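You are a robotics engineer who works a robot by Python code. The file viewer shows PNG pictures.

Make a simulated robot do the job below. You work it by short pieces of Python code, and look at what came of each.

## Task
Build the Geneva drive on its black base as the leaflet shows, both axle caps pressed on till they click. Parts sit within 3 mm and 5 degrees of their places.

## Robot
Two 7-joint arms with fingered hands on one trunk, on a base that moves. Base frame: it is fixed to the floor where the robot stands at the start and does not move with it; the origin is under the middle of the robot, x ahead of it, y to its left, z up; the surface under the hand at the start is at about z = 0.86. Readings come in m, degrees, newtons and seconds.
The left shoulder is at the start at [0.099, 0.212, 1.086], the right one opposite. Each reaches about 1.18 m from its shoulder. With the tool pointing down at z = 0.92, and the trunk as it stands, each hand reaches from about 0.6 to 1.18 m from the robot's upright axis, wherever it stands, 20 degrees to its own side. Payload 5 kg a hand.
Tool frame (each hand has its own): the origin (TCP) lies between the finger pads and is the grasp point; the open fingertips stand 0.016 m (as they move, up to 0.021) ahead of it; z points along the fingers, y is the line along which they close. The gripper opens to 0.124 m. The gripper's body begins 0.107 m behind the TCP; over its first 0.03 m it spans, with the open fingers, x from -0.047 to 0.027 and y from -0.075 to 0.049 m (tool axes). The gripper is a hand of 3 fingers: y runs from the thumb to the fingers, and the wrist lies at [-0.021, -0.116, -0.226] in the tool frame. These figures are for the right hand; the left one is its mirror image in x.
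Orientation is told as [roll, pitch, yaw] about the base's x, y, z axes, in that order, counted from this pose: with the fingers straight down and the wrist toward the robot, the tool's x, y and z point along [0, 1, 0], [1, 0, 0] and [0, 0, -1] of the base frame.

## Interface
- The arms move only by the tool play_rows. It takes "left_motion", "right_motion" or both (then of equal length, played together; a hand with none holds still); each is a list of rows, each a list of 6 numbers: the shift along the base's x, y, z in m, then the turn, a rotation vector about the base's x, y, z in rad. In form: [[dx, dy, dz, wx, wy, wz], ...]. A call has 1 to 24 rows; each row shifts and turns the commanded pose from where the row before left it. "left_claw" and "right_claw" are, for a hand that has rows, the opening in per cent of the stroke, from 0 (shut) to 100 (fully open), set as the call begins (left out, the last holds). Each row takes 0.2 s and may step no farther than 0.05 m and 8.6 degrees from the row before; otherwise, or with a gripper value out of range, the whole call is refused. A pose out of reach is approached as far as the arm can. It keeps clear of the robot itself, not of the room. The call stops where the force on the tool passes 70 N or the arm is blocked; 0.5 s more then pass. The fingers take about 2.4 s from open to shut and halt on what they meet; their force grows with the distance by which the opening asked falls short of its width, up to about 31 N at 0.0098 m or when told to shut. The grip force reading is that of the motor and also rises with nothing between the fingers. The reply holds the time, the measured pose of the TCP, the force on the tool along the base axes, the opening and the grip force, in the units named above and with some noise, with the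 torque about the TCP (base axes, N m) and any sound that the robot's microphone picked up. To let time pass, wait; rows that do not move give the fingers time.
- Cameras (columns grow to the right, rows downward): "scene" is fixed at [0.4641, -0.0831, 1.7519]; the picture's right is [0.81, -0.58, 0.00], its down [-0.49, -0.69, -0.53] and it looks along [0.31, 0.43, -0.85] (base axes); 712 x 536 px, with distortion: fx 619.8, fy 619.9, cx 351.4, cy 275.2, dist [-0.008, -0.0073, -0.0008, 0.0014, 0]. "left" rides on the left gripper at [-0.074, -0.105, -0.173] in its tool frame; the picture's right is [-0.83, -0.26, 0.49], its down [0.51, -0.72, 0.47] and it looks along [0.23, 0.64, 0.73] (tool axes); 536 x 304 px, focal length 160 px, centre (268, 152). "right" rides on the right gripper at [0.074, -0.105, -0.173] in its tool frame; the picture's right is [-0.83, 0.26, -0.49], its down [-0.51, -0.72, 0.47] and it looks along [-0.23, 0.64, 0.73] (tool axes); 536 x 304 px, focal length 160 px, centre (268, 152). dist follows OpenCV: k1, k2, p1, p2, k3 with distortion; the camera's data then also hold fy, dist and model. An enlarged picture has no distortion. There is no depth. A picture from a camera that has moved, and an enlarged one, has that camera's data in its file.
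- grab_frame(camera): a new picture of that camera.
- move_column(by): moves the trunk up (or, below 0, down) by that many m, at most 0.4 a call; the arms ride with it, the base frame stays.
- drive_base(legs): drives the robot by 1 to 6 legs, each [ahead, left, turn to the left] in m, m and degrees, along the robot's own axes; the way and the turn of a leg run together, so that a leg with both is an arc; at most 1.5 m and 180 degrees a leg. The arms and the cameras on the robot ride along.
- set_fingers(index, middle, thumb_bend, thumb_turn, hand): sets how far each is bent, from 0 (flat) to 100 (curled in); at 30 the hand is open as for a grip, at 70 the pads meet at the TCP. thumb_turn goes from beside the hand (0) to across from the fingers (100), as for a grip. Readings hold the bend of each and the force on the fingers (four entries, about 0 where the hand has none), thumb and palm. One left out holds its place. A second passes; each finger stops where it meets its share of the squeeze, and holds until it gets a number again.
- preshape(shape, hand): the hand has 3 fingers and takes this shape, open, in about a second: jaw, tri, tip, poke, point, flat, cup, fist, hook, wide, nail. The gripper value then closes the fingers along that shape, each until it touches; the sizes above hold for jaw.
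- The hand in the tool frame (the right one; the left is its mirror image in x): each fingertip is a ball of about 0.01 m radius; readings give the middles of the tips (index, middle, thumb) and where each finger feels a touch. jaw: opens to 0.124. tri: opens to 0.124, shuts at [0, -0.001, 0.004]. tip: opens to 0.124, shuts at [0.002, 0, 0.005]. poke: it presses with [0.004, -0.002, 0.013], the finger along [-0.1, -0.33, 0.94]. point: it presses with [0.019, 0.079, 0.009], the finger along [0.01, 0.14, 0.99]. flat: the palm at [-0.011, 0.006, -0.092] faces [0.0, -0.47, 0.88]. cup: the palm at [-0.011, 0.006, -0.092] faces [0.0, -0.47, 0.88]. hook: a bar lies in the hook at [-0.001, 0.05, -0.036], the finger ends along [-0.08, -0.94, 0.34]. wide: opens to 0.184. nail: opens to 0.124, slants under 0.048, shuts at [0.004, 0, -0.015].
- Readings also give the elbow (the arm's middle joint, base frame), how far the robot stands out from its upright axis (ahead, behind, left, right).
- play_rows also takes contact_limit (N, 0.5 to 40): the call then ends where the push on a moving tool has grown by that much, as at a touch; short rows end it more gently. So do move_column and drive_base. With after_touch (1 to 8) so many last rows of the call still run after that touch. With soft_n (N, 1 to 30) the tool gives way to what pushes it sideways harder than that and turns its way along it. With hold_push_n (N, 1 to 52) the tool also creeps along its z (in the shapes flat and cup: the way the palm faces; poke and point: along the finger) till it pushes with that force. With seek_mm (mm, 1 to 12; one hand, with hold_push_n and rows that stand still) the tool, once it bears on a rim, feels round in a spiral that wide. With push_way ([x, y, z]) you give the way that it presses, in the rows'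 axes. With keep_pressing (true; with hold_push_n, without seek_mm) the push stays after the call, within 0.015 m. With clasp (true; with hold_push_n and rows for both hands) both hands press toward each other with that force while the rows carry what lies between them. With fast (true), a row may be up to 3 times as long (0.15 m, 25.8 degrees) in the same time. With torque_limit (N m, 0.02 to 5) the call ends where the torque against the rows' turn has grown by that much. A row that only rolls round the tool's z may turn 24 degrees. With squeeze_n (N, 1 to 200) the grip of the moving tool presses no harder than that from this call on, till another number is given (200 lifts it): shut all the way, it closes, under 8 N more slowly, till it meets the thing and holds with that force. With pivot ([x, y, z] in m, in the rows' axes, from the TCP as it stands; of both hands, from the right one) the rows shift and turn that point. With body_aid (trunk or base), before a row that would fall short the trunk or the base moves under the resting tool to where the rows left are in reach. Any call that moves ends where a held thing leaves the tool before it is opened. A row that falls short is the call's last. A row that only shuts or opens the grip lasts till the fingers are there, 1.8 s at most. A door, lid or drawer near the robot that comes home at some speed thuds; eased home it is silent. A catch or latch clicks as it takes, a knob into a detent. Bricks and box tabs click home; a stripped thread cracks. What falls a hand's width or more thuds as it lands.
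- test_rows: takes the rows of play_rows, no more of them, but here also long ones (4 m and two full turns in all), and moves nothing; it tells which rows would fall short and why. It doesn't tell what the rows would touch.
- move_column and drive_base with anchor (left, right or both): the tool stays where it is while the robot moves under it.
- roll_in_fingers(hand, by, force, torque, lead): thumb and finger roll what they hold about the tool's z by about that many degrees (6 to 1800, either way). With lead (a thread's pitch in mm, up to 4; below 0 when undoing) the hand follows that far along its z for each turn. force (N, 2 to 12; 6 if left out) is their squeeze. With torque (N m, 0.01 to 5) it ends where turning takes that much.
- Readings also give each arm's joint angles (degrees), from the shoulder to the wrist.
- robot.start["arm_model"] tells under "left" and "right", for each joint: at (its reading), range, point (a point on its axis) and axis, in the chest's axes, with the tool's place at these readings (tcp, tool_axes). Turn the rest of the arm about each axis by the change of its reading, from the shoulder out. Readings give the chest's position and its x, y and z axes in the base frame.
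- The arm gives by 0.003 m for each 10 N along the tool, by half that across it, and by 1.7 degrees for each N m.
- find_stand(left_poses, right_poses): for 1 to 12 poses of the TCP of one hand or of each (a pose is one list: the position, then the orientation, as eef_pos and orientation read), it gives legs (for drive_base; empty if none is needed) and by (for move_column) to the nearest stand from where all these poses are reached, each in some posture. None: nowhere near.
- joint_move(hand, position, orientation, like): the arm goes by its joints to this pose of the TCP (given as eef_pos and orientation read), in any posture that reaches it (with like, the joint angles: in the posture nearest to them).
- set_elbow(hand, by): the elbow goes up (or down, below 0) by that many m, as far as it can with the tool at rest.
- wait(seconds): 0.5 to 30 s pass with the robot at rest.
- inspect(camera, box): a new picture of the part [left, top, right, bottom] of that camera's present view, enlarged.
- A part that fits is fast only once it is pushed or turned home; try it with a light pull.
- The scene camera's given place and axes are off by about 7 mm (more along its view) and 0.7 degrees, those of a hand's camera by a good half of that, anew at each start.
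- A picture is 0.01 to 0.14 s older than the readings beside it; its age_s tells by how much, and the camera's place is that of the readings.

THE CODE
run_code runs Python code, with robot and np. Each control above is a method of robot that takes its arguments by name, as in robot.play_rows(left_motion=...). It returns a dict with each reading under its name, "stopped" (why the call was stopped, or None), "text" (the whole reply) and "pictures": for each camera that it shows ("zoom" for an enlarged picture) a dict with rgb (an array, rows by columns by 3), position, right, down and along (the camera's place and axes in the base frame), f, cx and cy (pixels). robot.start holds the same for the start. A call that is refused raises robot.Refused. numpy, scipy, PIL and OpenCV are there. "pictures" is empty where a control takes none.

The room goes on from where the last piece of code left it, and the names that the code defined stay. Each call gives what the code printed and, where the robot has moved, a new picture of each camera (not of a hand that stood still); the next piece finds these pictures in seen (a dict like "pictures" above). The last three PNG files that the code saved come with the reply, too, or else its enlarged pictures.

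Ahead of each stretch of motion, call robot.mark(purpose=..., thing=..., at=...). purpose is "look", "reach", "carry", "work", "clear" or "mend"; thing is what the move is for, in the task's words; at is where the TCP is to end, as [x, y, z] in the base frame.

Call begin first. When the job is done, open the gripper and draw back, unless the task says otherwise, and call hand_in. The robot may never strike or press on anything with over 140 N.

Request:
begin()

```text
The code runs in /workdir/runs/start0.
time: 0.0
left_eef_pos: [0.5237, 0.4125, 1.1433]
left_orientation: [0.1, -0.1, 0.0]
left_ft_force: [-0.2, -0.3, -0.2]
left_ft_torque: [0.04, -0.01, 0.01]
left_gripper_width: 0.1239
left_grip_force: 0.1
left_shape: jaw
left_bend: [30.0, 30.0, 30.0, 97.0]
left_finger forces: [0.1, 0.0, 0.0, 0.1, 0.0, 0.0]
left_fingertips: [[-0.0093, 0.0714, 0.0038], [0.0159, 0.0712, 0.005], [0.0002, -0.0727, 0.0023]]
left_joint angles: [50.6, 95.2, 25.4, 127.3, 95.6, -89.3, 39.4]
left_elbow: [0.1146, 0.6867, 1.1536]
right_eef_pos: [0.6005, 0.0118, 1.1398]
right_orientation: [0.0, 0.0, 0.0]
right_ft_force: [-0.4, 0.4, -0.8]
right_ft_torque: [0.0, -0.01, -0.01]
right_gripper_width: 0.1235
right_grip_force: 0.1
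right_shape: jaw
right_bend: [30.0, 30.0, 30.0, 97.0]
right_finger forces: [0.0, 0.0, 0.1, 0.1, 0.1, 0.1]
right_fingertips: [[0.0089, 0.0707, 0.004], [-0.0161, 0.0711, 0.0046], [0.0001, -0.0711, 0.002]]
right_joint angles: [135.3, 27.6, -60.4, 120.8, 75.4, -115.2, 83.4]
right_elbow: [0.5289, -0.4059, 1.1764]
trunk travel left (down, up): [-0.275, 0.288]
robot x, y, heading: [-0.0011, 0.0014, -0.1]
stands out: [0.697, 0.297, 0.772, 0.494]
chest position: [0.0826, -0.0002, 1.0983]
chest axes: [[0.8074, 0.0, -0.59], [0.0, 1.0, 0.0], [0.59, 0.0, 0.8074]]
at 0 s; pictures: scene, right, left
```

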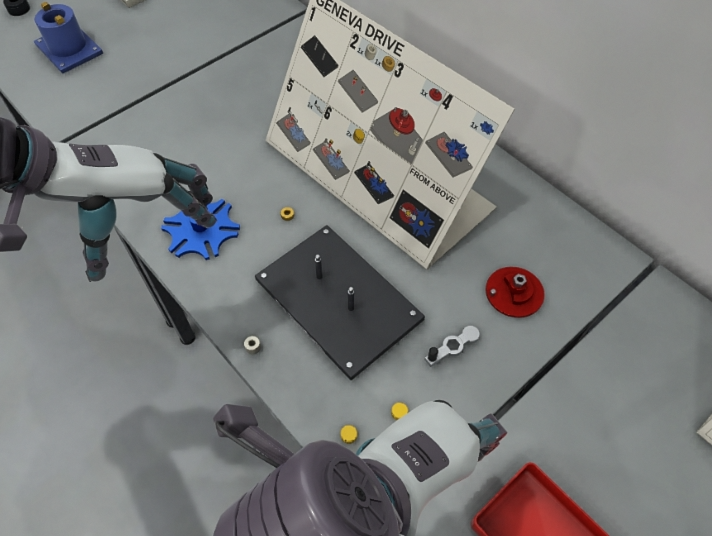

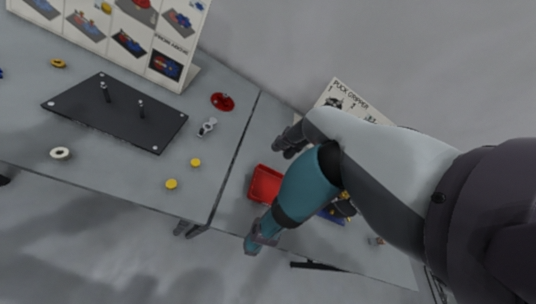

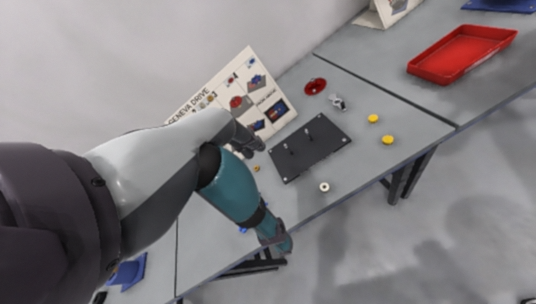

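```python
from PIL import Image
import os
def save(p, name):
    Image.fromarray(p['rgb']).save(name)
print(robot.start.keys())
r=robot.inspect(camera='scene', box=[260,0,520,270])
z=r['pictures']['zoom']; print(z['rgb'].shape, {k:v for k,v in z.items() if k!='rgb'})
save(z,'leaf.png')
r=robot.inspect(camera='scene', box=[290,0,410,130]); save(r['pictures']['zoom'],'l1.png')
r=robot.inspect(camera='scene', box=[365,55,510,200]); save(r['pictures']['zoom'],'l2.png')
print(r['text'])
```

```text
dict_keys(['stopped', 'text', 'time', 'left_eef_pos', 'left_orientation', 'left_ft_force', 'left_ft_torque', 'left_gripper_width', 'left_grip_force', 'left_shape', 'left_bend', 'left_finger forces', 'left_fingertips', 'left_joint angles', 'left_elbow', 'right_eef_pos', 'right_orientation', 'right_ft_force', 'right_ft_torque', 'right_gripper_width', 'right_grip_force', 'right_shape', 'right_bend', 'right_finger forces', 'right_fingertips', 'right_joint angles', 'right_elbow', 'trunk travel left (down, up)', 'robot x, y, heading', 'stands out', 'chest position', 'chest axes', 'pictures', 'arm_model'])
(539, 712, 3) {'position': array([ 0.4641, -0.0831,  1.7519]), 'right': array([ 0.8111, -0.5848,  0.    ]), 'down': array([-0.4949, -0.6864, -0.5328]), 'along': array([ 0.3116,  0.4322, -0.8462]), 'f': 1235.1, 'cx': 279.4, 'cy': 548.9, 'age_s': 0.036}
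3.71 times; it has an f, cx and cy of its own
at 0 s; pictures: leaf.png, l1.png, l2.png
```

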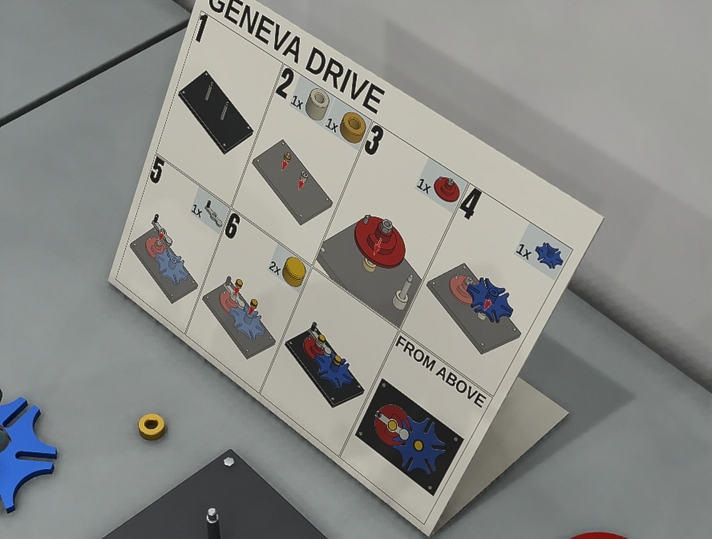

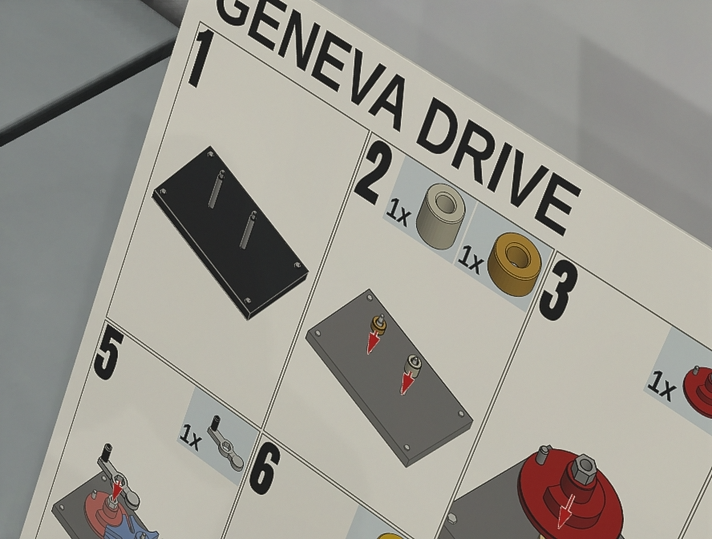

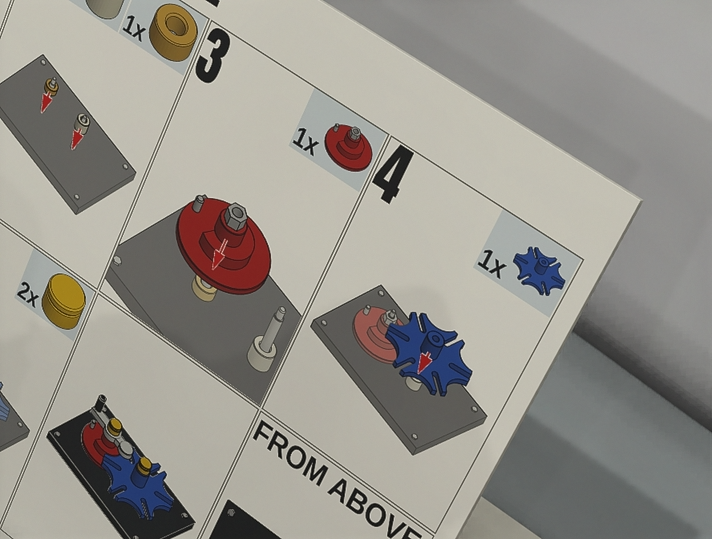

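```python
import cv2
def zoom(box,name=None,cam='scene'):
    r=robot.inspect(camera=cam, box=[int(b) for b in box]); z=r['pictures']['zoom']
    if name: save(z,name)
    return z
zoom([378,170,466,250],'a.png')
zoom([340,145,410,215],'b.png')
zoom([265,75,375,190],'c.png')
```

```text
at 0 s; pictures: a.png, b.png, c.png
```

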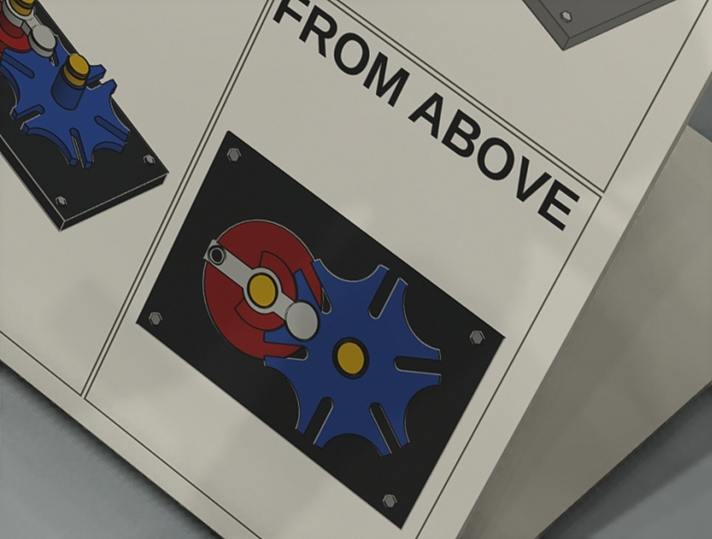

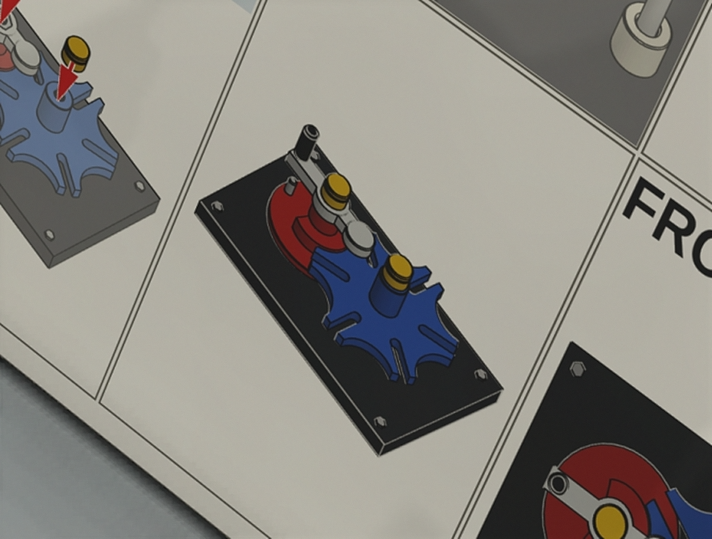

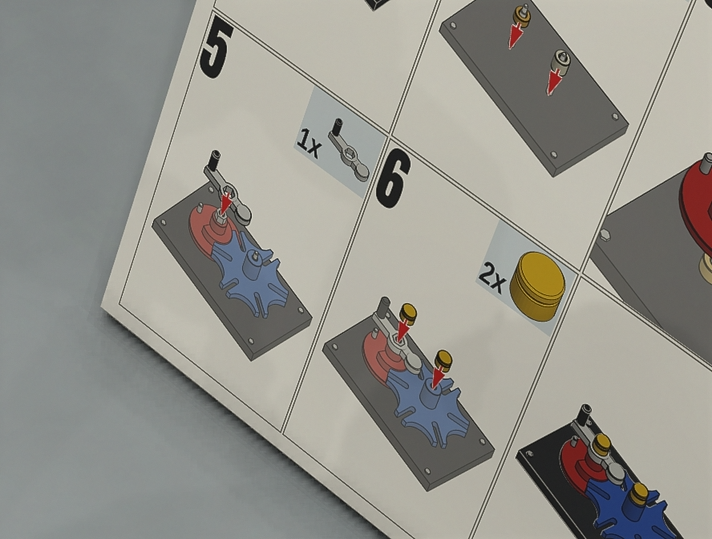

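```python
zoom([245,215,435,385],'a.png')
zoom([410,255,560,375],'b.png')
zoom([150,175,310,275],'c.png')
```

```text
at 0 s; pictures: a.png, b.png, c.png
```

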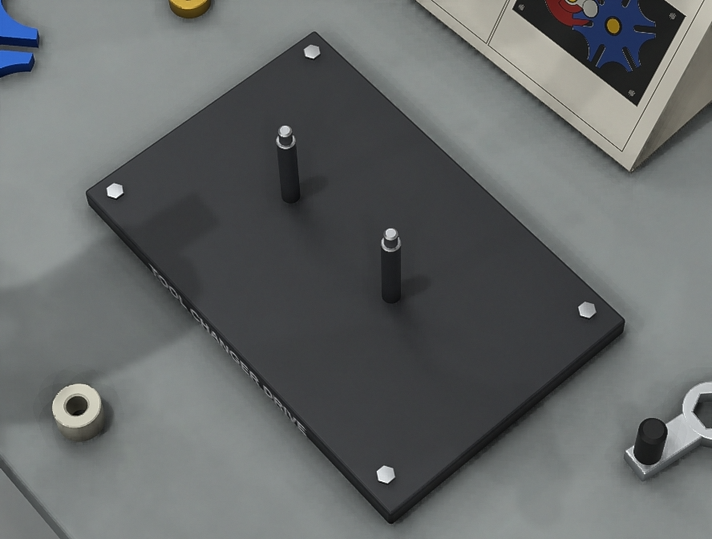

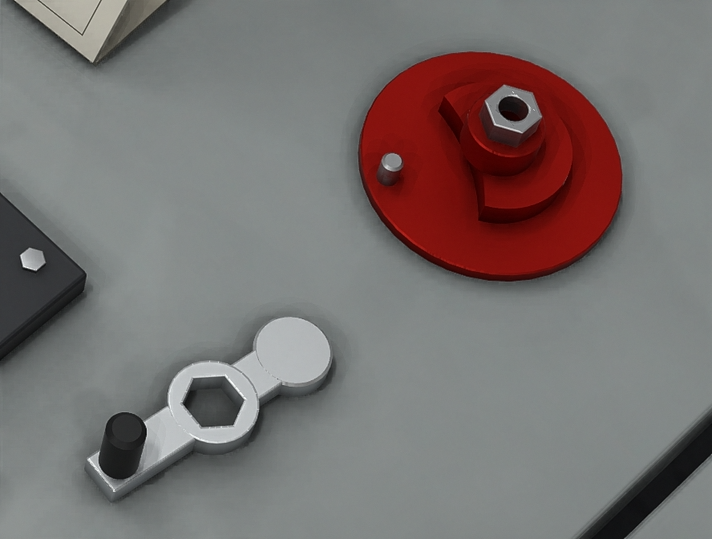

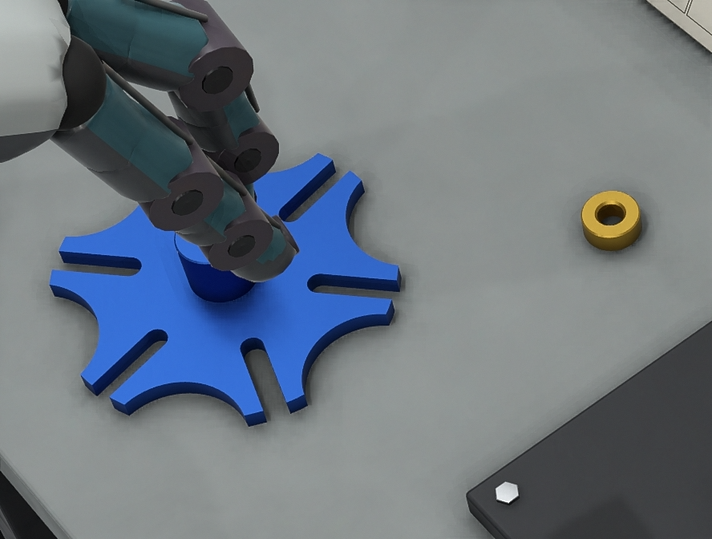

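```python
def ray(p,u,v):
    d=np.array(p['along'])+ (u-p['cx'])/p['f']*np.array(p['right'])+(v-p['cy'])/p.get('fy',p['f'])*np.array(p['down'])
    return np.array(p['position'],float), d/np.linalg.norm(d)
def hit(p,u,v,z):
    o,d=ray(p,u,v); return o+d*(z-o[2])/d[2]
def proj(p,X):
    X=np.asarray(X,float)-np.array(p['position'])
    w=X@np.array(p['along'])
    return np.stack([p['cx']+p['f']*(X@np.array(p['right']))/w, p['cy']+p.get('fy',p['f'])*(X@np.array(p['down']))/w],-1)
def topview(p,cx,cy,z,half=0.1,res=0.0003):
    # image: up = +x, left = +y
    n=int(2*half/res)
    ii,jj=np.mgrid[0:n,0:n]
    X=np.stack([cx+half-(ii+.5)*res, cy+half-(jj+.5)*res, np.full(ii.shape,z)],-1)
    uv=proj(p,X).astype(np.float32)
    return cv2.remap(p['rgb'],uv[...,0],uv[...,1],cv2.INTER_CUBIC)
sc=robot.start['pictures']['scene']; print({k:v for k,v in sc.items() if k!='rgb'})
for c in ['left','right']: print({k:v for k,v in robot.start['pictures'][c].items() if k!='rgb'})
zb=zoom([245,215,435,385])
for nm,(u,v) in dict(c1=(316,32),c2=(624,321),c3=(391,517),c4=(86,192),a1=(290,197),a2=(391,296)).items():
    print(nm,hit(zb,u,v,0.87).round(4))
za=zoom([378,170,466,250])
src=np.float32([[228,130],[505,337],[403,529],[136,322]])
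W,H=900,600
M=cv2.getPerspectiveTransform(src,np.float32([[50,50],[50+W,50],[50+W,50+H],[50,50+H]]))
Image.fromarray(cv2.warpPerspective(za['rgb'],M,(W+100,H+100),flags=cv2.INTER_CUBIC)).save('above.png')
full=zoom([130,150,600,500])
Image.fromarray(topview(full,0.8,0.25,0.86,half=0.4,res=0.0008)).save('top.png')
print(robot.start['arm_model'])
```

```text
{'position': array([ 0.4641, -0.0831,  1.7519]), 'right': array([ 0.8111, -0.5848,  0.    ]), 'down': array([-0.4949, -0.6864, -0.5328]), 'along': array([ 0.3116,  0.4322, -0.8462]), 'f': 619.8, 'cx': 351.4, 'cy': 275.2, 'fy': 619.9, 'dist': array([-0.008 , -0.0073, -0.0008,  0.0014,  0.    ]), 'model': 'radial', 'age_s': 0.036}
{'position': array([0.4197, 0.3386, 1.3171]), 'right': array([-0.2602, -0.8306, -0.4923]), 'down': array([-0.7224,  0.5058, -0.4714]), 'along': array([ 0.6407,  0.2329, -0.7317]), 'f': 160.0, 'cx': 268.0, 'cy': 152.0, 'age_s': 0.02}
{'position': array([0.4963, 0.0874, 1.3142]), 'right': array([ 0.2617, -0.8301,  0.4923]), 'down': array([-0.7211, -0.5072, -0.472 ]), 'along': array([ 0.6416, -0.2315, -0.7313]), 'f': 160.0, 'cx': 268.0, 'cy': 152.0, 'age_s': 0.029}
c1 [0.8156 0.4774 0.87  ]
c2 [0.8387 0.2345 0.87  ]
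c3 [0.6799 0.2173 0.87  ]
c4 [0.6564 0.4617 0.87  ]
a1 [0.7425 0.3958 0.87  ]
a2 [0.7509 0.3158 0.87  ]
{'left': {'at': [50.63, 95.23, 25.41, 127.25, 95.55, -89.29, 39.36], 'range': [[-66.0, 170.0], [-23.0, 147.0], [-147.0, 147.0], [2.0, 144.0], [-164.0, 164.0], [-115.0, 115.0], [-172.0, 172.0]], 'point': [[0.02, 0.1279, 0.0], [0.02, 0.2117, 0.0], [0.0099, 0.3546, 0.0083], [-0.005, 0.6867, 0.0625], [0.0316, 0.6248, 0.1893], [0.1024, 0.4344, 0.4105], [0.155, 0.4344, 0.3945]], 'axis': [[0.0, -1.0, 0.0], [0.6343, 0.0, 0.773], [0.0705, -0.9958, -0.0579], [0.9675, 0.0824, -0.2389], [-0.2359, 0.634, -0.7365], [-0.184, -0.7733, -0.6067], [-0.957, 0.0002, 0.2899]], 'slides': [False, False, False, False, False, False, False], 'tcp': [0.3289, 0.413, 0.2967], 'tool_axes': [[0.0002, 1.0, -0.0002], [0.8075, 0.0, 0.5898], [0.5898, -0.0003, -0.8075]]}, 'right': {'at': [135.32, 27.64, -60.4, 120.79, 75.39, -115.17, 83.43], 'range': [[-66.0, 170.0], [-23.0, 147.0], [-147.0, 147.0], [2.0, 144.0], [-164.0, 164.0], [-115.0, 115.0], [-172.0, 172.0]], 'point': [[0.02, -0.128, 0.0], [0.02, -0.2117, 0.0], [0.1094, -0.2783, 0.0904], [0.3156, -0.406, 0.3241], [0.2803, -0.2791, 0.3866], [0.1671, -0.0091, 0.4534], [0.2197, -0.0091, 0.4374]], 'axis': [[0.0, -1.0, 0.0], [0.711, 0.0, -0.7031], [0.6229, -0.4638, 0.6299], [-0.7793, -0.4376, 0.4485], [-0.377, 0.8992, 0.2223], [0.2877, -0.1144, 0.9508], [0.9571, 0.0, -0.2897]], 'slides': [False, False, False, False, False, False, False], 'tcp': [0.3936, 0.0123, 0.3396], 'tool_axes': [[0.0001, 1.0, 0.0001], [0.8073, -0.0001, 0.5901], [0.5901, 0.0, -0.8073]]}}
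at 0 s; pictures: above.png, top.png
```

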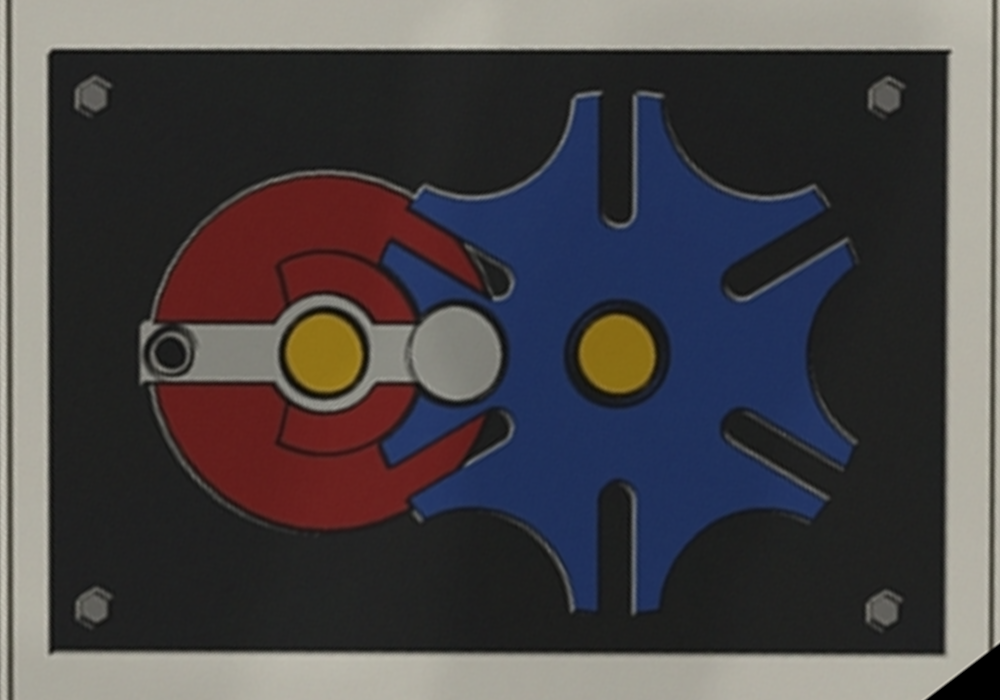

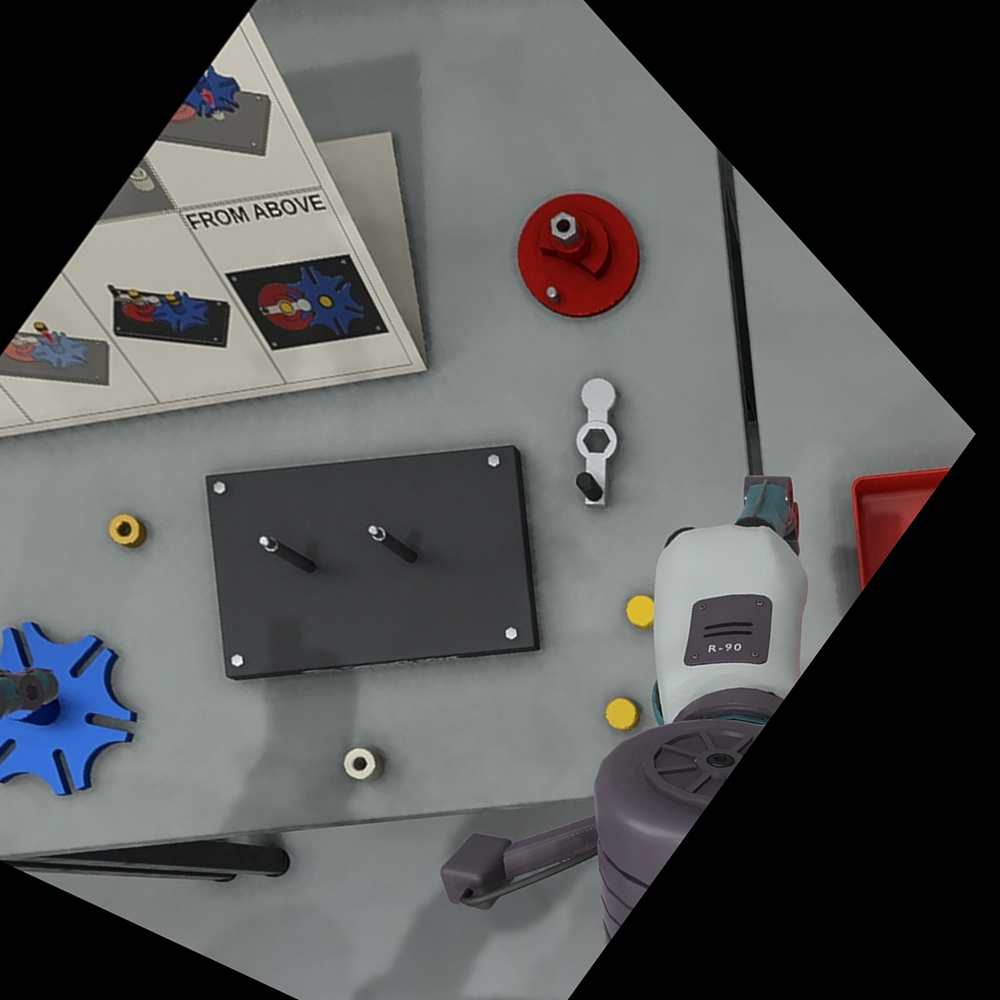

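```python
z1=zoom([35,55,125,165],'a.png','right'); print(z1['rgb'].shape,z1['f'])
z2=zoom([120,80,250,200],'b.png','right'); print(z2['rgb'].shape,z2['f'])
z3=zoom([245,100,365,200],'c.png','left'); print(z3['rgb'].shape,z3['f'])
print({k:v for k,v in z3.items() if k!='rgb'})
print({k:v for k,v in z2.items() if k!='rgb'})
print({k:v for k,v in z1.items() if k!='rgb'})
```

```text
(304, 536, 3) 442.3
(304, 536, 3) 405.4
(304, 536, 3) 486.5
{'position': array([0.4197, 0.3386, 1.3171]), 'right': array([-0.2602, -0.8306, -0.4923]), 'down': array([-0.7224,  0.5058, -0.4714]), 'along': array([ 0.6407,  0.2329, -0.7317]), 'f': 486.5, 'cx': 155.5, 'cy': 158.1, 'age_s': 0.02}
{'position': array([0.4963, 0.0874, 1.3142]), 'right': array([ 0.2617, -0.8301,  0.4923]), 'down': array([-0.7211, -0.5072, -0.472 ]), 'along': array([ 0.6416, -0.2315, -0.7313]), 'f': 405.4, 'cx': 478.3, 'cy': 182.4, 'age_s': 0.029}
{'position': array([0.4963, 0.0874, 1.3142]), 'right': array([ 0.2617, -0.8301,  0.4923]), 'down': array([-0.7211, -0.5072, -0.472 ]), 'along': array([ 0.6416, -0.2315, -0.7313]), 'f': 442.3, 'cx': 740.7, 'cy': 268.1, 'age_s': 0.029}
at 0 s; pictures: a.png, b.png, c.png
```

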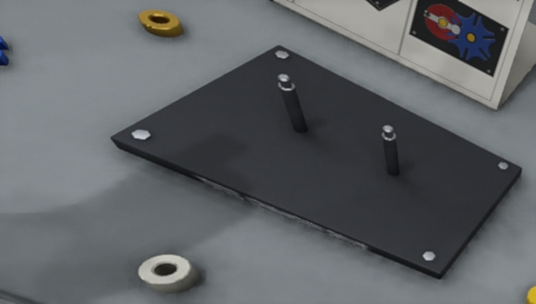

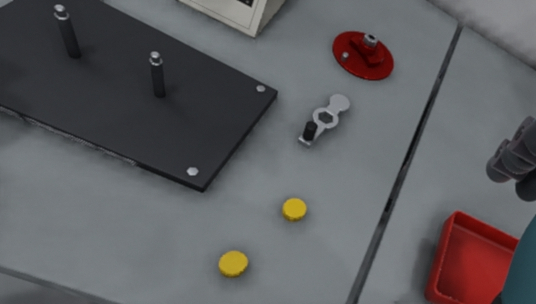

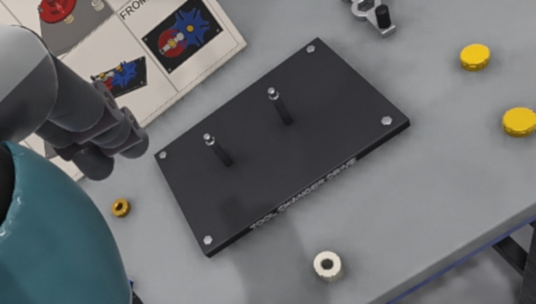

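```python
from scipy.spatial.transform import Rotation as Rot
from scipy.optimize import least_squares
from PIL import ImageDraw
import pickle
for i in range(2):
    r=robot.grab_frame(camera='left'); print(r['text']); p=r['pictures']['left']; print(p['position'],p['along'], r.keys())
P0=dict(b1=[0.808,0.468,0.873],b2=[0.829,0.249,0.873],b3=[0.691,0.234,0.873],b4=[0.668,0.454,0.873],
        t1=[0.7425,0.3958,0.93],t2=[0.7509,0.3158,0.93],gold=[0.772,0.545,0.872],white=[0.586,0.352,0.878],
        cap1=[0.708,0.136,0.872],cap2=[0.626,0.15,0.872],hex=[0.992,0.185,0.90],pin=[0.958,0.2,0.875],ring=[0.845,0.17,0.868])
def base_pic(cam):
    return robot.grab_frame(camera=cam)['pictures'][cam]
def zoom_at(cam,X,bp=None,mag=6):
    bp=bp or base_pic(cam)
    h,w=bp['rgb'].shape[:2]
    u,v=proj(bp,X)
    bw,bh=w/mag,h/mag
    l=min(max(u-bw/2,0),w-bw); t=min(max(v-bh/2,0),h-bh)
    z=zoom([round(l),round(t),round(l+bw),round(t+bh)],None,cam); z['cam']=cam
    return z
def sheet(items,name,sz=160,scale=2,cols=5):
    rows=(len(items)+cols-1)//cols
    S=Image.new('RGB',(cols*sz*scale,rows*sz*scale))
    for i,(lab,z,c,marks) in enumerate(items):
        l,t=int(round(c[0]-sz/2)),int(round(c[1]-sz/2))
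        im=Image.fromarray(z['rgb']).crop((l,t,l+sz,t+sz)).resize((sz*scale,sz*scale),Image.BICUBIC)
        d=ImageDraw.Draw(im); d.text((3,3),f'{lab} {l},{t}',fill=(255,0,255))
        for m in marks:
            x,y=(m[0]-l+.5)*scale,(m[1]-t+.5)*scale
            d.ellipse([x-1,y-1,x+1,y+1],fill=(0,255,0))
        S.paste(im,((i%cols)*sz*scale,(i//cols)*sz*scale))
    S.save(name)
Z0={}
for cam in ['scene','left','right']:
    bp=base_pic(cam); items=[]
    for k,X in P0.items():
        z=zoom_at(cam,X,bp); Z0[cam,k]=z
        c=proj(z,X); items.append((k,z,c,[c]))
    sheet(items,cam+'.png',sz=140,scale=2)
print(Z0['scene','b1']['f'],Z0['left','b1']['f'])
```

```text
taken
[0.4197 0.3386 1.3171] [ 0.6407  0.2329 -0.7317] dict_keys(['stopped', 'text', 'taken', 'pictures'])
taken
[0.4197 0.3386 1.3171] [ 0.6407  0.2329 -0.7317] dict_keys(['stopped', 'text', 'taken', 'pictures'])
3706.6 954.0
at 0 s; pictures: scene.png, left.png, right.png
```

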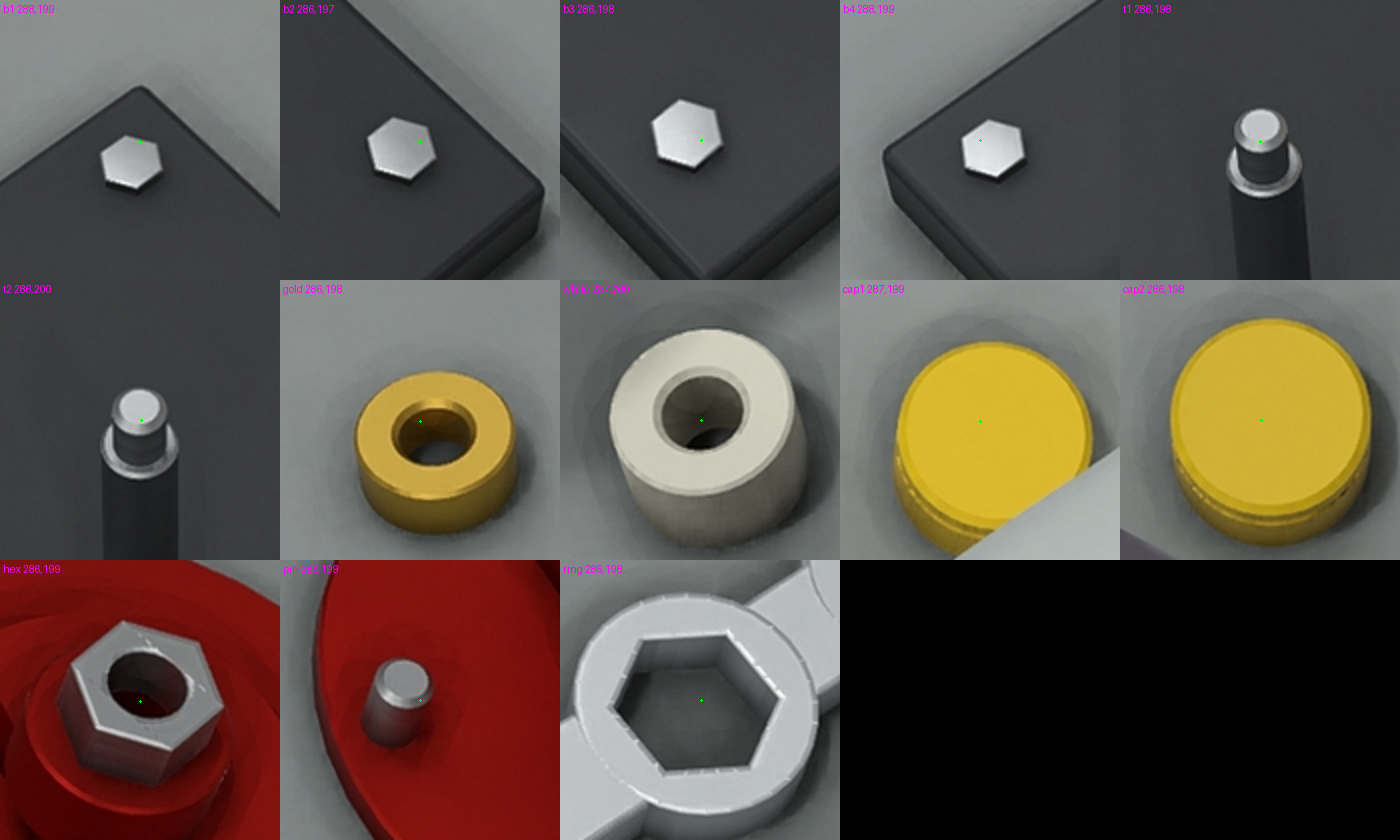

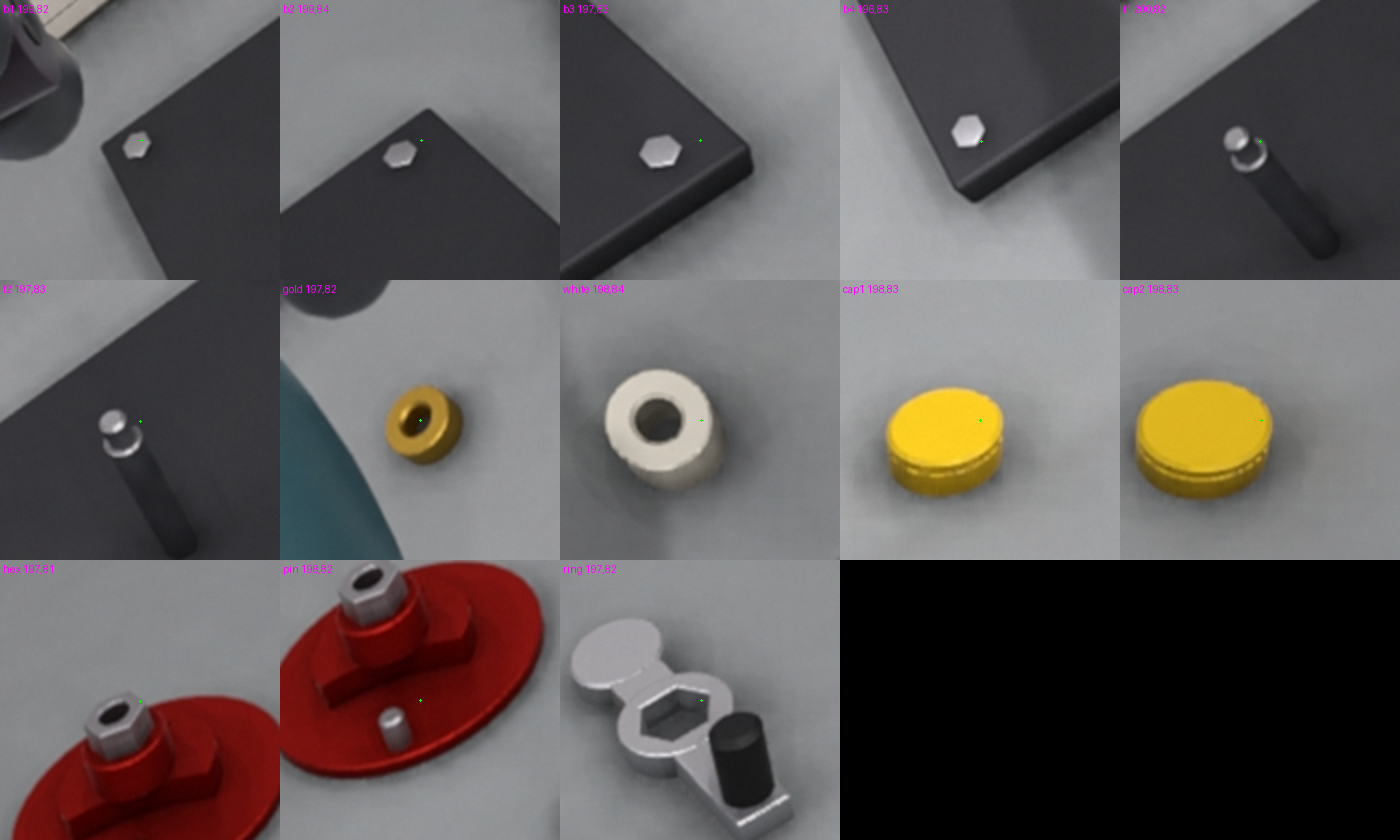

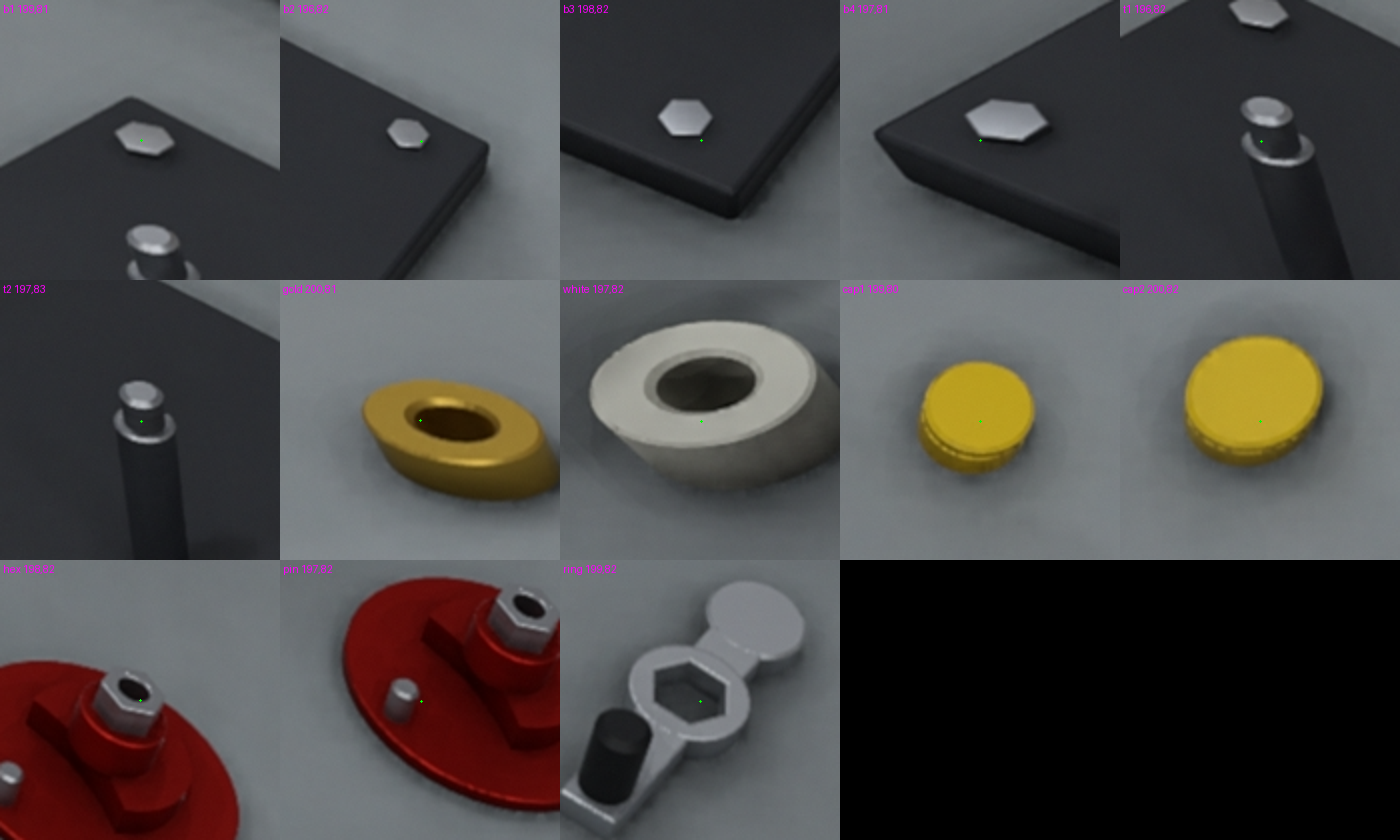

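```python
OBS=[]  # dict(cam, pos, R, f,cx,cy,u,v,id,view,sig)
def camR(z): 
    R=np.stack([z['right'],z['down'],z['along']],1); U,_,Vt=np.linalg.svd(R); return U@Vt
def add_obs(z,k,u,v,view,sig=0.8):
    OBS.append(dict(cam=z['cam'],pos=np.array(z['position']),R=camR(z),f=z['f'],cx=z['cx'],cy=z['cy'],u=u,v=v,id=k,view=view,sig=sig))
man=dict(scene=[(131,161),(402,149),(687,133),(993,149),(1261,127),(139,406),(435,435),(702,411),(994,433),(1271,415),(147,684),(405,680),(696,703)],
 left=[(137,145),(400,154),(660,151),(968,131),(1236,138),(112,420),(417,419),(659,420),(946,426),(1205,426),(114,713),(391,716),(675,713)],
 right=[(144,138),(408,133),(685,117),(1006,120),(1266,109),(141,393),(454,422),(703,382),(979,407),(1254,392),(134,690),(404,687),(689,692)])
for cam in man:
    for i,(k,X) in enumerate(P0.items()):
        z=Z0[cam,k]; c=proj(z,X); l,t=int(round(c[0]-70)),int(round(c[1]-70))
        x,y=man[cam][i]; add_obs(z,k,l+(x-(i%5)*280+.5)/2,t+(y-(i//5)*280+.5)/2,cam+'0')
CAL={c:np.zeros(6) for c in ['scene','left','right']}
P={k:np.array(v,float) for k,v in P0.items()}
VIEW={}
def ba(verbose=True,vs=(0.0003,0.0008)):
    ids=sorted({o['id'] for o in OBS}); cams=['scene','left','right']
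    views=sorted({o['view'] for o in OBS if o['cam']!='scene'})
    x0=np.concatenate([CAL[c] for c in cams]+[P[k] for k in ids]+[np.zeros(6) for v in views])
    n0=18+3*len(ids)
    pos=np.array([o['pos'] for o in OBS]); R=np.array([o['R'] for o in OBS])
    ci=np.array([cams.index(o['cam']) for o in OBS]); pi=np.array([ids.index(o['id']) for o in OBS])
    vi=np.array([views.index(o['view']) if o['cam']!='scene' else len(views) for o in OBS])
    K=np.array([[o['f'],o['cx'],o['cy'],o['u'],o['v'],o['sig']] for o in OBS])
    def res(x,raw=False):
        C=x[:18].reshape(3,6); PP=x[18:n0].reshape(-1,3); V=np.vstack([x[n0:].reshape(-1,6),np.zeros(6)])
        D=C[ci]+V[vi]
        Xc=np.einsum('nij,ni->nj',R,PP[pi]-pos)-D[:,:3]
        Xc=Rot.from_rotvec(D[:,3:]).inv().apply(Xc)
        e=np.stack([K[:,1]+K[:,0]*Xc[:,0]/Xc[:,2]-K[:,3],K[:,2]+K[:,0]*Xc[:,1]/Xc[:,2]-K[:,4]],1)
        if raw: return e
        s=np.array([.004,.004,.007,.007,.007,.007])
        pr=[C[0]/s,C[1]/(s*.6),C[2]/(s*.6),(V[:-1]/np.array([vs[0]]*3+[vs[1]]*3)).ravel()]
        ex=[f(dict(zip(ids,PP))) for f in EXTRA]
        return np.concatenate([(e/K[:,5:6]).ravel()]+pr+[np.atleast_1d(a) for a in ex]+[((PP-x0[18:n0].reshape(-1,3))/0.2).ravel()])
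    s=least_squares(res,x0,x_scale=0.001,loss='soft_l1',f_scale=2.5)
    cov=np.linalg.inv(s.jac.T@s.jac); sd=np.sqrt(np.diag(cov))
    for i,c in enumerate(cams): CAL[c]=s.x[6*i:6*i+6]
    for i,k in enumerate(ids): P[k]=s.x[18+3*i:21+3*i]
    for i,v in enumerate(views): VIEW[v]=s.x[n0+6*i:n0+6*i+6]
    e=res(s.x,True)
    if verbose:
        for i,c in enumerate(cams): print(c,(CAL[c][:3]*1000).round(1),np.degrees(CAL[c][3:]).round(2),'sd',(sd[6*i:6*i+3]*1000).round(1))
        for i,k in enumerate(ids): print(k,P[k].round(4),(sd[18+3*i:21+3*i]*1000).round(1))
        print('rms',np.sqrt((e**2).mean()),[(o['view'],o['id'],ee.round(1)) for o,ee in zip(OBS,e) if np.abs(ee).max()>2*o['sig']])
EXTRA=[lambda p:np.array([p['b1'][2]-p['b2'][2],p['b1'][2]-p['b3'][2],p['b1'][2]-p['b4'][2],p['t1'][2]-p['t2'][2]])/0.0001]
ba()
def cor(z,view=None):
    D=CAL[z['cam']]+(VIEW.get(view,0) if view else 0); R=camR(z); R2=R@Rot.from_rotvec(D[3:]).as_matrix()
    q=dict(z); q['position']=np.array(z['position'])+R@D[:3]; q['right'],q['down'],q['along']=R2.T
    return q
```

```text
scene [ 3.1 -3.4  2.1] [ 0.03 -0.02  0.19] sd [3.  2.7 5. ]
left [-0.1 -0.6 -2.8] [-0.05 -0.03  0.16] sd [2.  2.1 2.8]
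right [-1.3  1.7  0.1] [ 0.2  0.2 -0.1] sd [1.9 1.9 2.9]
b1 [0.8129 0.472  0.8663] [5.  3.9 6. ]
b2 [0.8338 0.2538 0.8663] [5.1 2.4 6. ]
b3 [0.6966 0.2405 0.8663] [3.8 2.2 6. ]
b4 [0.6755 0.4583 0.8663] [3.8 3.6 6. ]
cap1 [0.7148 0.1377 0.8643] [3.9 2.2 6. ]
cap2 [0.6332 0.1543 0.8635] [3.3 2.1 5.9]
gold [0.7821 0.5521 0.8601] [4.9 4.7 6.3]
hex [1.0031 0.1896 0.8933] [6.8 2.5 5.9]
pin [0.9665 0.2072 0.8685] [6.4 2.5 6.2]
ring [0.8515 0.1738 0.8608] [5.2 2.3 6.1]
t1 [0.75   0.4012 0.9272] [4.2 3.1 5.3]
t2 [0.7579 0.3208 0.9272] [4.3 2.5 5.3]
white [0.5931 0.3607 0.8681] [3.1 2.8 5.9]
rms 0.21961012618171785 []
at 0 s; pictures: none, as the robot has not moved
```

```python
R0=np.array([[0,1,0],[1,0,0],[0,0,-1.]]).T
S=dict(robot.start)
LOG=[]
def upd(r):
    for k,v in r.items():
        if k not in('pictures',): S[k]=v
    LOG.append({k:v for k,v in r.items() if k!='pictures'})
    return r
def ori2R(o): return Rot.from_euler('xyz',o,degrees=True)
def pose(h): return np.array(S[h+'_eef_pos'],float), ori2R(S[h+'_orientation'])
def toolR(h): return pose(h)[1].as_matrix()@R0
def show(h,r=None):
    print('t',S['time'],'stop:',S.get('stopped'),'| pos',S[h+'_eef_pos'],'ori',S[h+'_orientation'],'F',S[h+'_ft_force'],'T',S[h+'_ft_torque'],'w',S[h+'_gripper_width'],'gf',S[h+'_grip_force'])
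    print('   tips',S[h+'_fingertips'],'ff',S[h+'_finger forces'],'q',S[h+'_joint angles'])
    for l in S['text'].split('\n'):
        if ':' not in l or not any(l.startswith(a) for a in('left_','right_','time','trunk','robot x','stands','chest')) or 'touch' in l or 'mean' in l: print('   >',l)
def path_rows(h,wps,ori=None,step=0.04,rstep=7.0,n=None,start=None,blend=0.04,rot_end=1.0,rot_start=0.0):
    p0,r0=start or pose(h)
    pts=[p0]+[np.array(w,float) for w in wps]
    dense=[pts[0]]
    for i in range(1,len(pts)-1):
        a,b,c=pts[i-1],pts[i],pts[i+1]
        d=min(blend,np.linalg.norm(b-a)*0.5,np.linalg.norm(c-b)*0.5)
        s=b+(a-b)/np.linalg.norm(a-b)*d; e=b+(c-b)/np.linalg.norm(c-b)*d
        for t in np.linspace(0,1,12): dense.append((1-t)**2*s+2*t*(1-t)*b+t*t*e)
    dense.append(pts[-1]); dense=np.array(dense)
    L=np.r_[0,np.cumsum(np.linalg.norm(np.diff(dense,axis=0),axis=1))]
    rv=(ori2R(ori)*r0.inv()).as_rotvec() if ori is not None else np.zeros(3)
    def gen(n):
        w=np.minimum(1,np.minimum(np.arange(n)+.7,n-np.arange(n)-.4)/2.2); s=np.r_[0,np.cumsum(w)/w.sum()]
        Q=np.stack([np.interp(s*L[-1],L,dense[:,k]) for k in range(3)],1)
        sr=np.clip((s-rot_start)/(rot_end-rot_start),0,1)
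        return np.hstack([np.diff(Q,axis=0),np.diff(sr)[:,None]*rv])
    if n is None:
        n=1
        while True:
            rows=gen(n)
            if np.linalg.norm(rows[:,:3],axis=1).max()<=step and np.degrees(np.linalg.norm(rows[:,3:],axis=1)).max()<=rstep: break
            n+=1
    return gen(n)
def play(h,rows,claw=None,**kw):
    a={h+'_motion':np.asarray(rows).tolist()}
    if claw is not None: a[h+'_claw']=float(claw)
    return upd(robot.play_rows(**a,**kw))
def test(h,poses):
    p,r=pose(h); rows=[]
    for q,yaw in poses:
        r2=ori2R([0,0,yaw]); rows.append(list(np.array(q)-p)+list((r2*r.inv()).as_rotvec())); p,r=np.array(q),r2
    print(h,robot.test_rows(**{h+'_motion':rows})['text'])
test('left',[([.778,.55,.93],0),([.778,.55,.86],0),([.778,.55,.96],0),([.746,.4,.96],0),([.746,.4,.87],0),([.746,.4,.96],0),([.59,.358,.96],0),([.59,.358,.86],0),([.59,.358,.96],0),([.754,.32,.96],0),([.754,.32,.87],0),([.754,.32,.97],0),([.635,.62,.97],0),([.635,.62,.88],0)])
test('right',[([.998,.188,.97],50),([.998,.188,.885],50),([.998,.188,.99],50),([.746,.4,.99],-10),([.746,.4,.9],-10),([.746,.4,.99],-10),([.848,.173,.97],88)])
test('right',[([.848,.173,.97],88),([.848,.173,.86],88),([.848,.173,.97],88),([.746,.4,.97],5),([.746,.4,.91],5),([.746,.4,.97],5),([.71,.137,.97],5),([.71,.137,.86],5),([.63,.154,.86],5)])
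```

```text
left every row is in reach
left fingertips at the last pose, as now bent (base frame): [[0.706, 0.611, 0.876], [0.707, 0.636, 0.875], [0.563, 0.62, 0.878]]
right right hand would fall short: row 4, 5, 6 (row 4: the arm would meet the other arm; short by 0.007 m and 1.0 degrees; another posture of the arm reaches the last pose; with body_aid the robot looks for a place from which the rows are in reach)
right fingertips at the last pose, as now bent (base frame): [[0.842, 0.245, 0.966], [0.867, 0.245, 0.965], [0.846, 0.102, 0.968]]
right right hand would fall short: row 5 (row 5: the arm would meet the other arm; short by 0.01 m and 0.0 degrees; another posture of the arm reaches the last pose; with body_aid the robot looks for a place from which the rows are in reach)
right fingertips at the last pose, as now bent (base frame): [[0.7, 0.17, 0.856], [0.704, 0.145, 0.855], [0.559, 0.148, 0.858]]
at 0 s; pictures: scene
```

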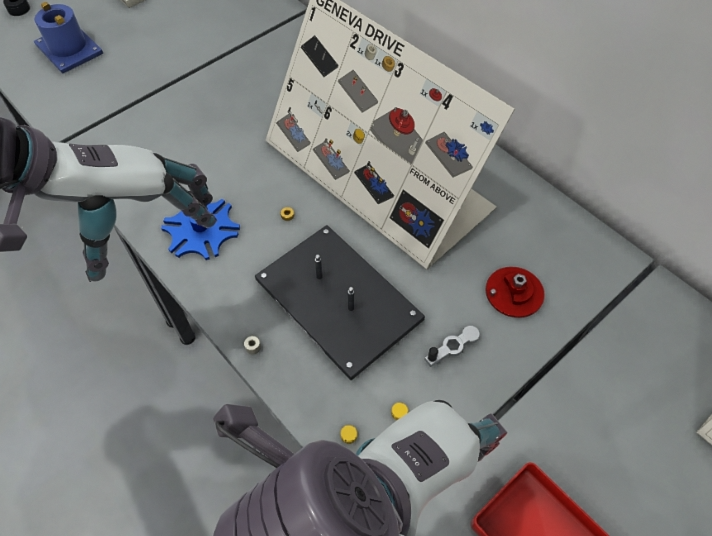

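```python
robot.mark(purpose='reach',thing='gold spacer',at=[0.779,0.55,0.86])
upd(robot.preshape(shape='nail',hand='left')); show('left')
rows=path_rows('left',[[0.775,0.546,0.99],[0.775,0.549,0.915]],ori=[0,0,0],blend=0.06)
play('left',rows,claw=29); show('left')
print(S['text'])
```

```text
t 0.9 stop: None | pos [0.5237, 0.4125, 1.1434] ori [0.1, -0.1, 0.0] F [0.1, 0.3, 0.7] T [0.02, 0.0, 0.0] w 0.1191 gf 0.1
   tips [[-0.0019, 0.067, 0.004], [0.0131, -0.0043, -0.0508], [0.0002, -0.0727, 0.0023]] ff [0.0, 0.1, 0.0, 0.0, 0.0, 0.0] q [50.6, 95.2, 25.4, 127.3, 95.5, -89.3, 39.4]
t 3.7 stop: None | pos [0.7755, 0.549, 0.9161] ori [0.1, 0.0, 0.0] F [0.3, 0.2, 0.4] T [0.02, -0.01, 0.0] w 0.036 gf 0.1
   tips [[-0.0041, 0.0278, -0.0151], [0.0121, -0.004, -0.0569], [-0.0025, -0.0287, -0.0154]] ff [0.0, 0.1, 0.0, 0.1, 0.1, 0.1] q [3.4, 112.9, 22.6, 96.1, 94.9, -41.2, 21.9]
   > left joints allow a turn about the tool's z of: [170.0, -170.0]
time: 3.7
left_eef_pos: [0.7755, 0.549, 0.9161]
left_orientation: [0.1, 0.0, 0.0]
left_ft_force: [0.3, 0.2, 0.4]
left_ft_torque: [0.02, -0.01, 0.0]
left_gripper_width: 0.036
left_grip_force: 0.1
left_shape: nail
left_bend: [70.0, 93.0, 50.0, 100.0]
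left_finger forces: [0.0, 0.1, 0.0, 0.1, 0.1, 0.1]
left_fingertips: [[-0.0041, 0.0278, -0.0151], [0.0121, -0.004, -0.0569], [-0.0025, -0.0287, -0.0154]]
left_joint angles: [3.4, 112.9, 22.6, 96.1, 94.9, -41.2, 21.9]
left_elbow: [0.2359, 0.6478, 1.2348]
right_eef_pos: [0.6005, 0.0118, 1.1399]
right_orientation: [0.0, 0.0, 0.0]
right_ft_force: [-0.3, -0.6, 0.1]
right_ft_torque: [-0.04, 0.01, -0.02]
right_gripper_width: 0.124
right_grip_force: 0.0
right_shape: jaw
right_bend: [30.0, 30.0, 30.0, 97.0]
right_finger forces: [0.0, 0.0, 0.0, 0.0, 0.0, 0.0]
right_fingertips: [[0.0089, 0.0707, 0.004], [-0.0161, 0.0711, 0.0046], [0.0001, -0.0711, 0.002]]
right_joint angles: [135.3, 27.6, -60.4, 120.8, 75.4, -115.2, 83.4]
right_elbow: [0.5289, -0.4059, 1.1764]
left joints allow a turn about the tool's z of: [170.0, -170.0]
trunk travel left (down, up): [-0.275, 0.288]
robot x, y, heading: [-0.0011, 0.0014, -0.1]
stands out: [0.856, 0.297, 0.732, 0.494]
chest position: [0.0826, -0.0002, 1.0983]
chest axes: [[0.8074, 0.0, -0.5901], [0.0, 1.0, 0.0], [0.5901, 0.0, 0.8074]]
at 4 s; pictures: scene, left
```

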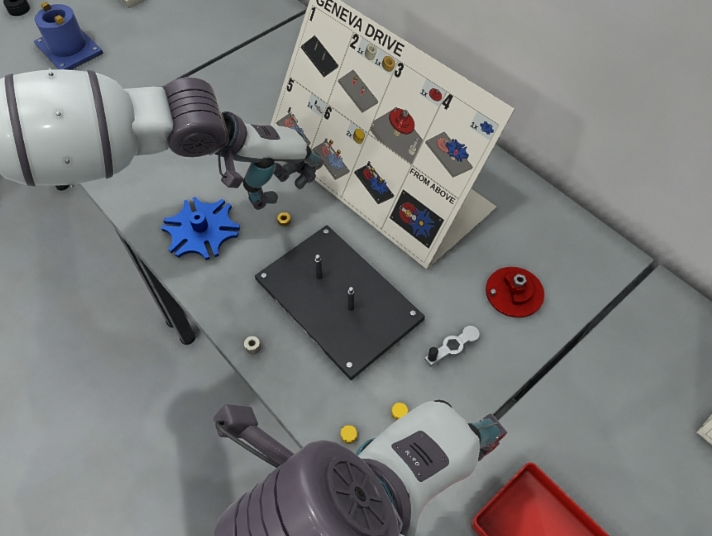

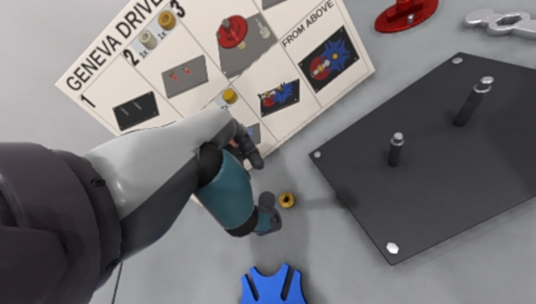

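```python
def look(cam,keys,name,sz=140,scale=2,mag=6,pts=None):
    bp=base_pic(cam); bp['cam']=cam; bpc=cor(bp); items=[]; out={}
    h,w=bp['rgb'].shape[:2]
    for k in keys:
        X=(pts or P)[k]; u,v=proj(bpc,X)
        if not(2<u<w-2 and 2<v<h-2) or (X-bpc['position'])@bpc['along']<0: continue
        z=zoom_at(cam,X,bpc,mag); c=proj(cor(z),X)-.5; items.append((k,z,c,[c])); out[k]=(z,c,len(items)-1,sz,scale)
    sheet(items,name,sz=sz,scale=scale); return out
L1=look('left',list(P),'left.png',sz=280,scale=1)
Ls=look('scene',list(P),'scene.png')
zoom([230,130,350,240],'a.png')
```

```text
at 4 s; pictures: left.png, scene.png, a.png
```

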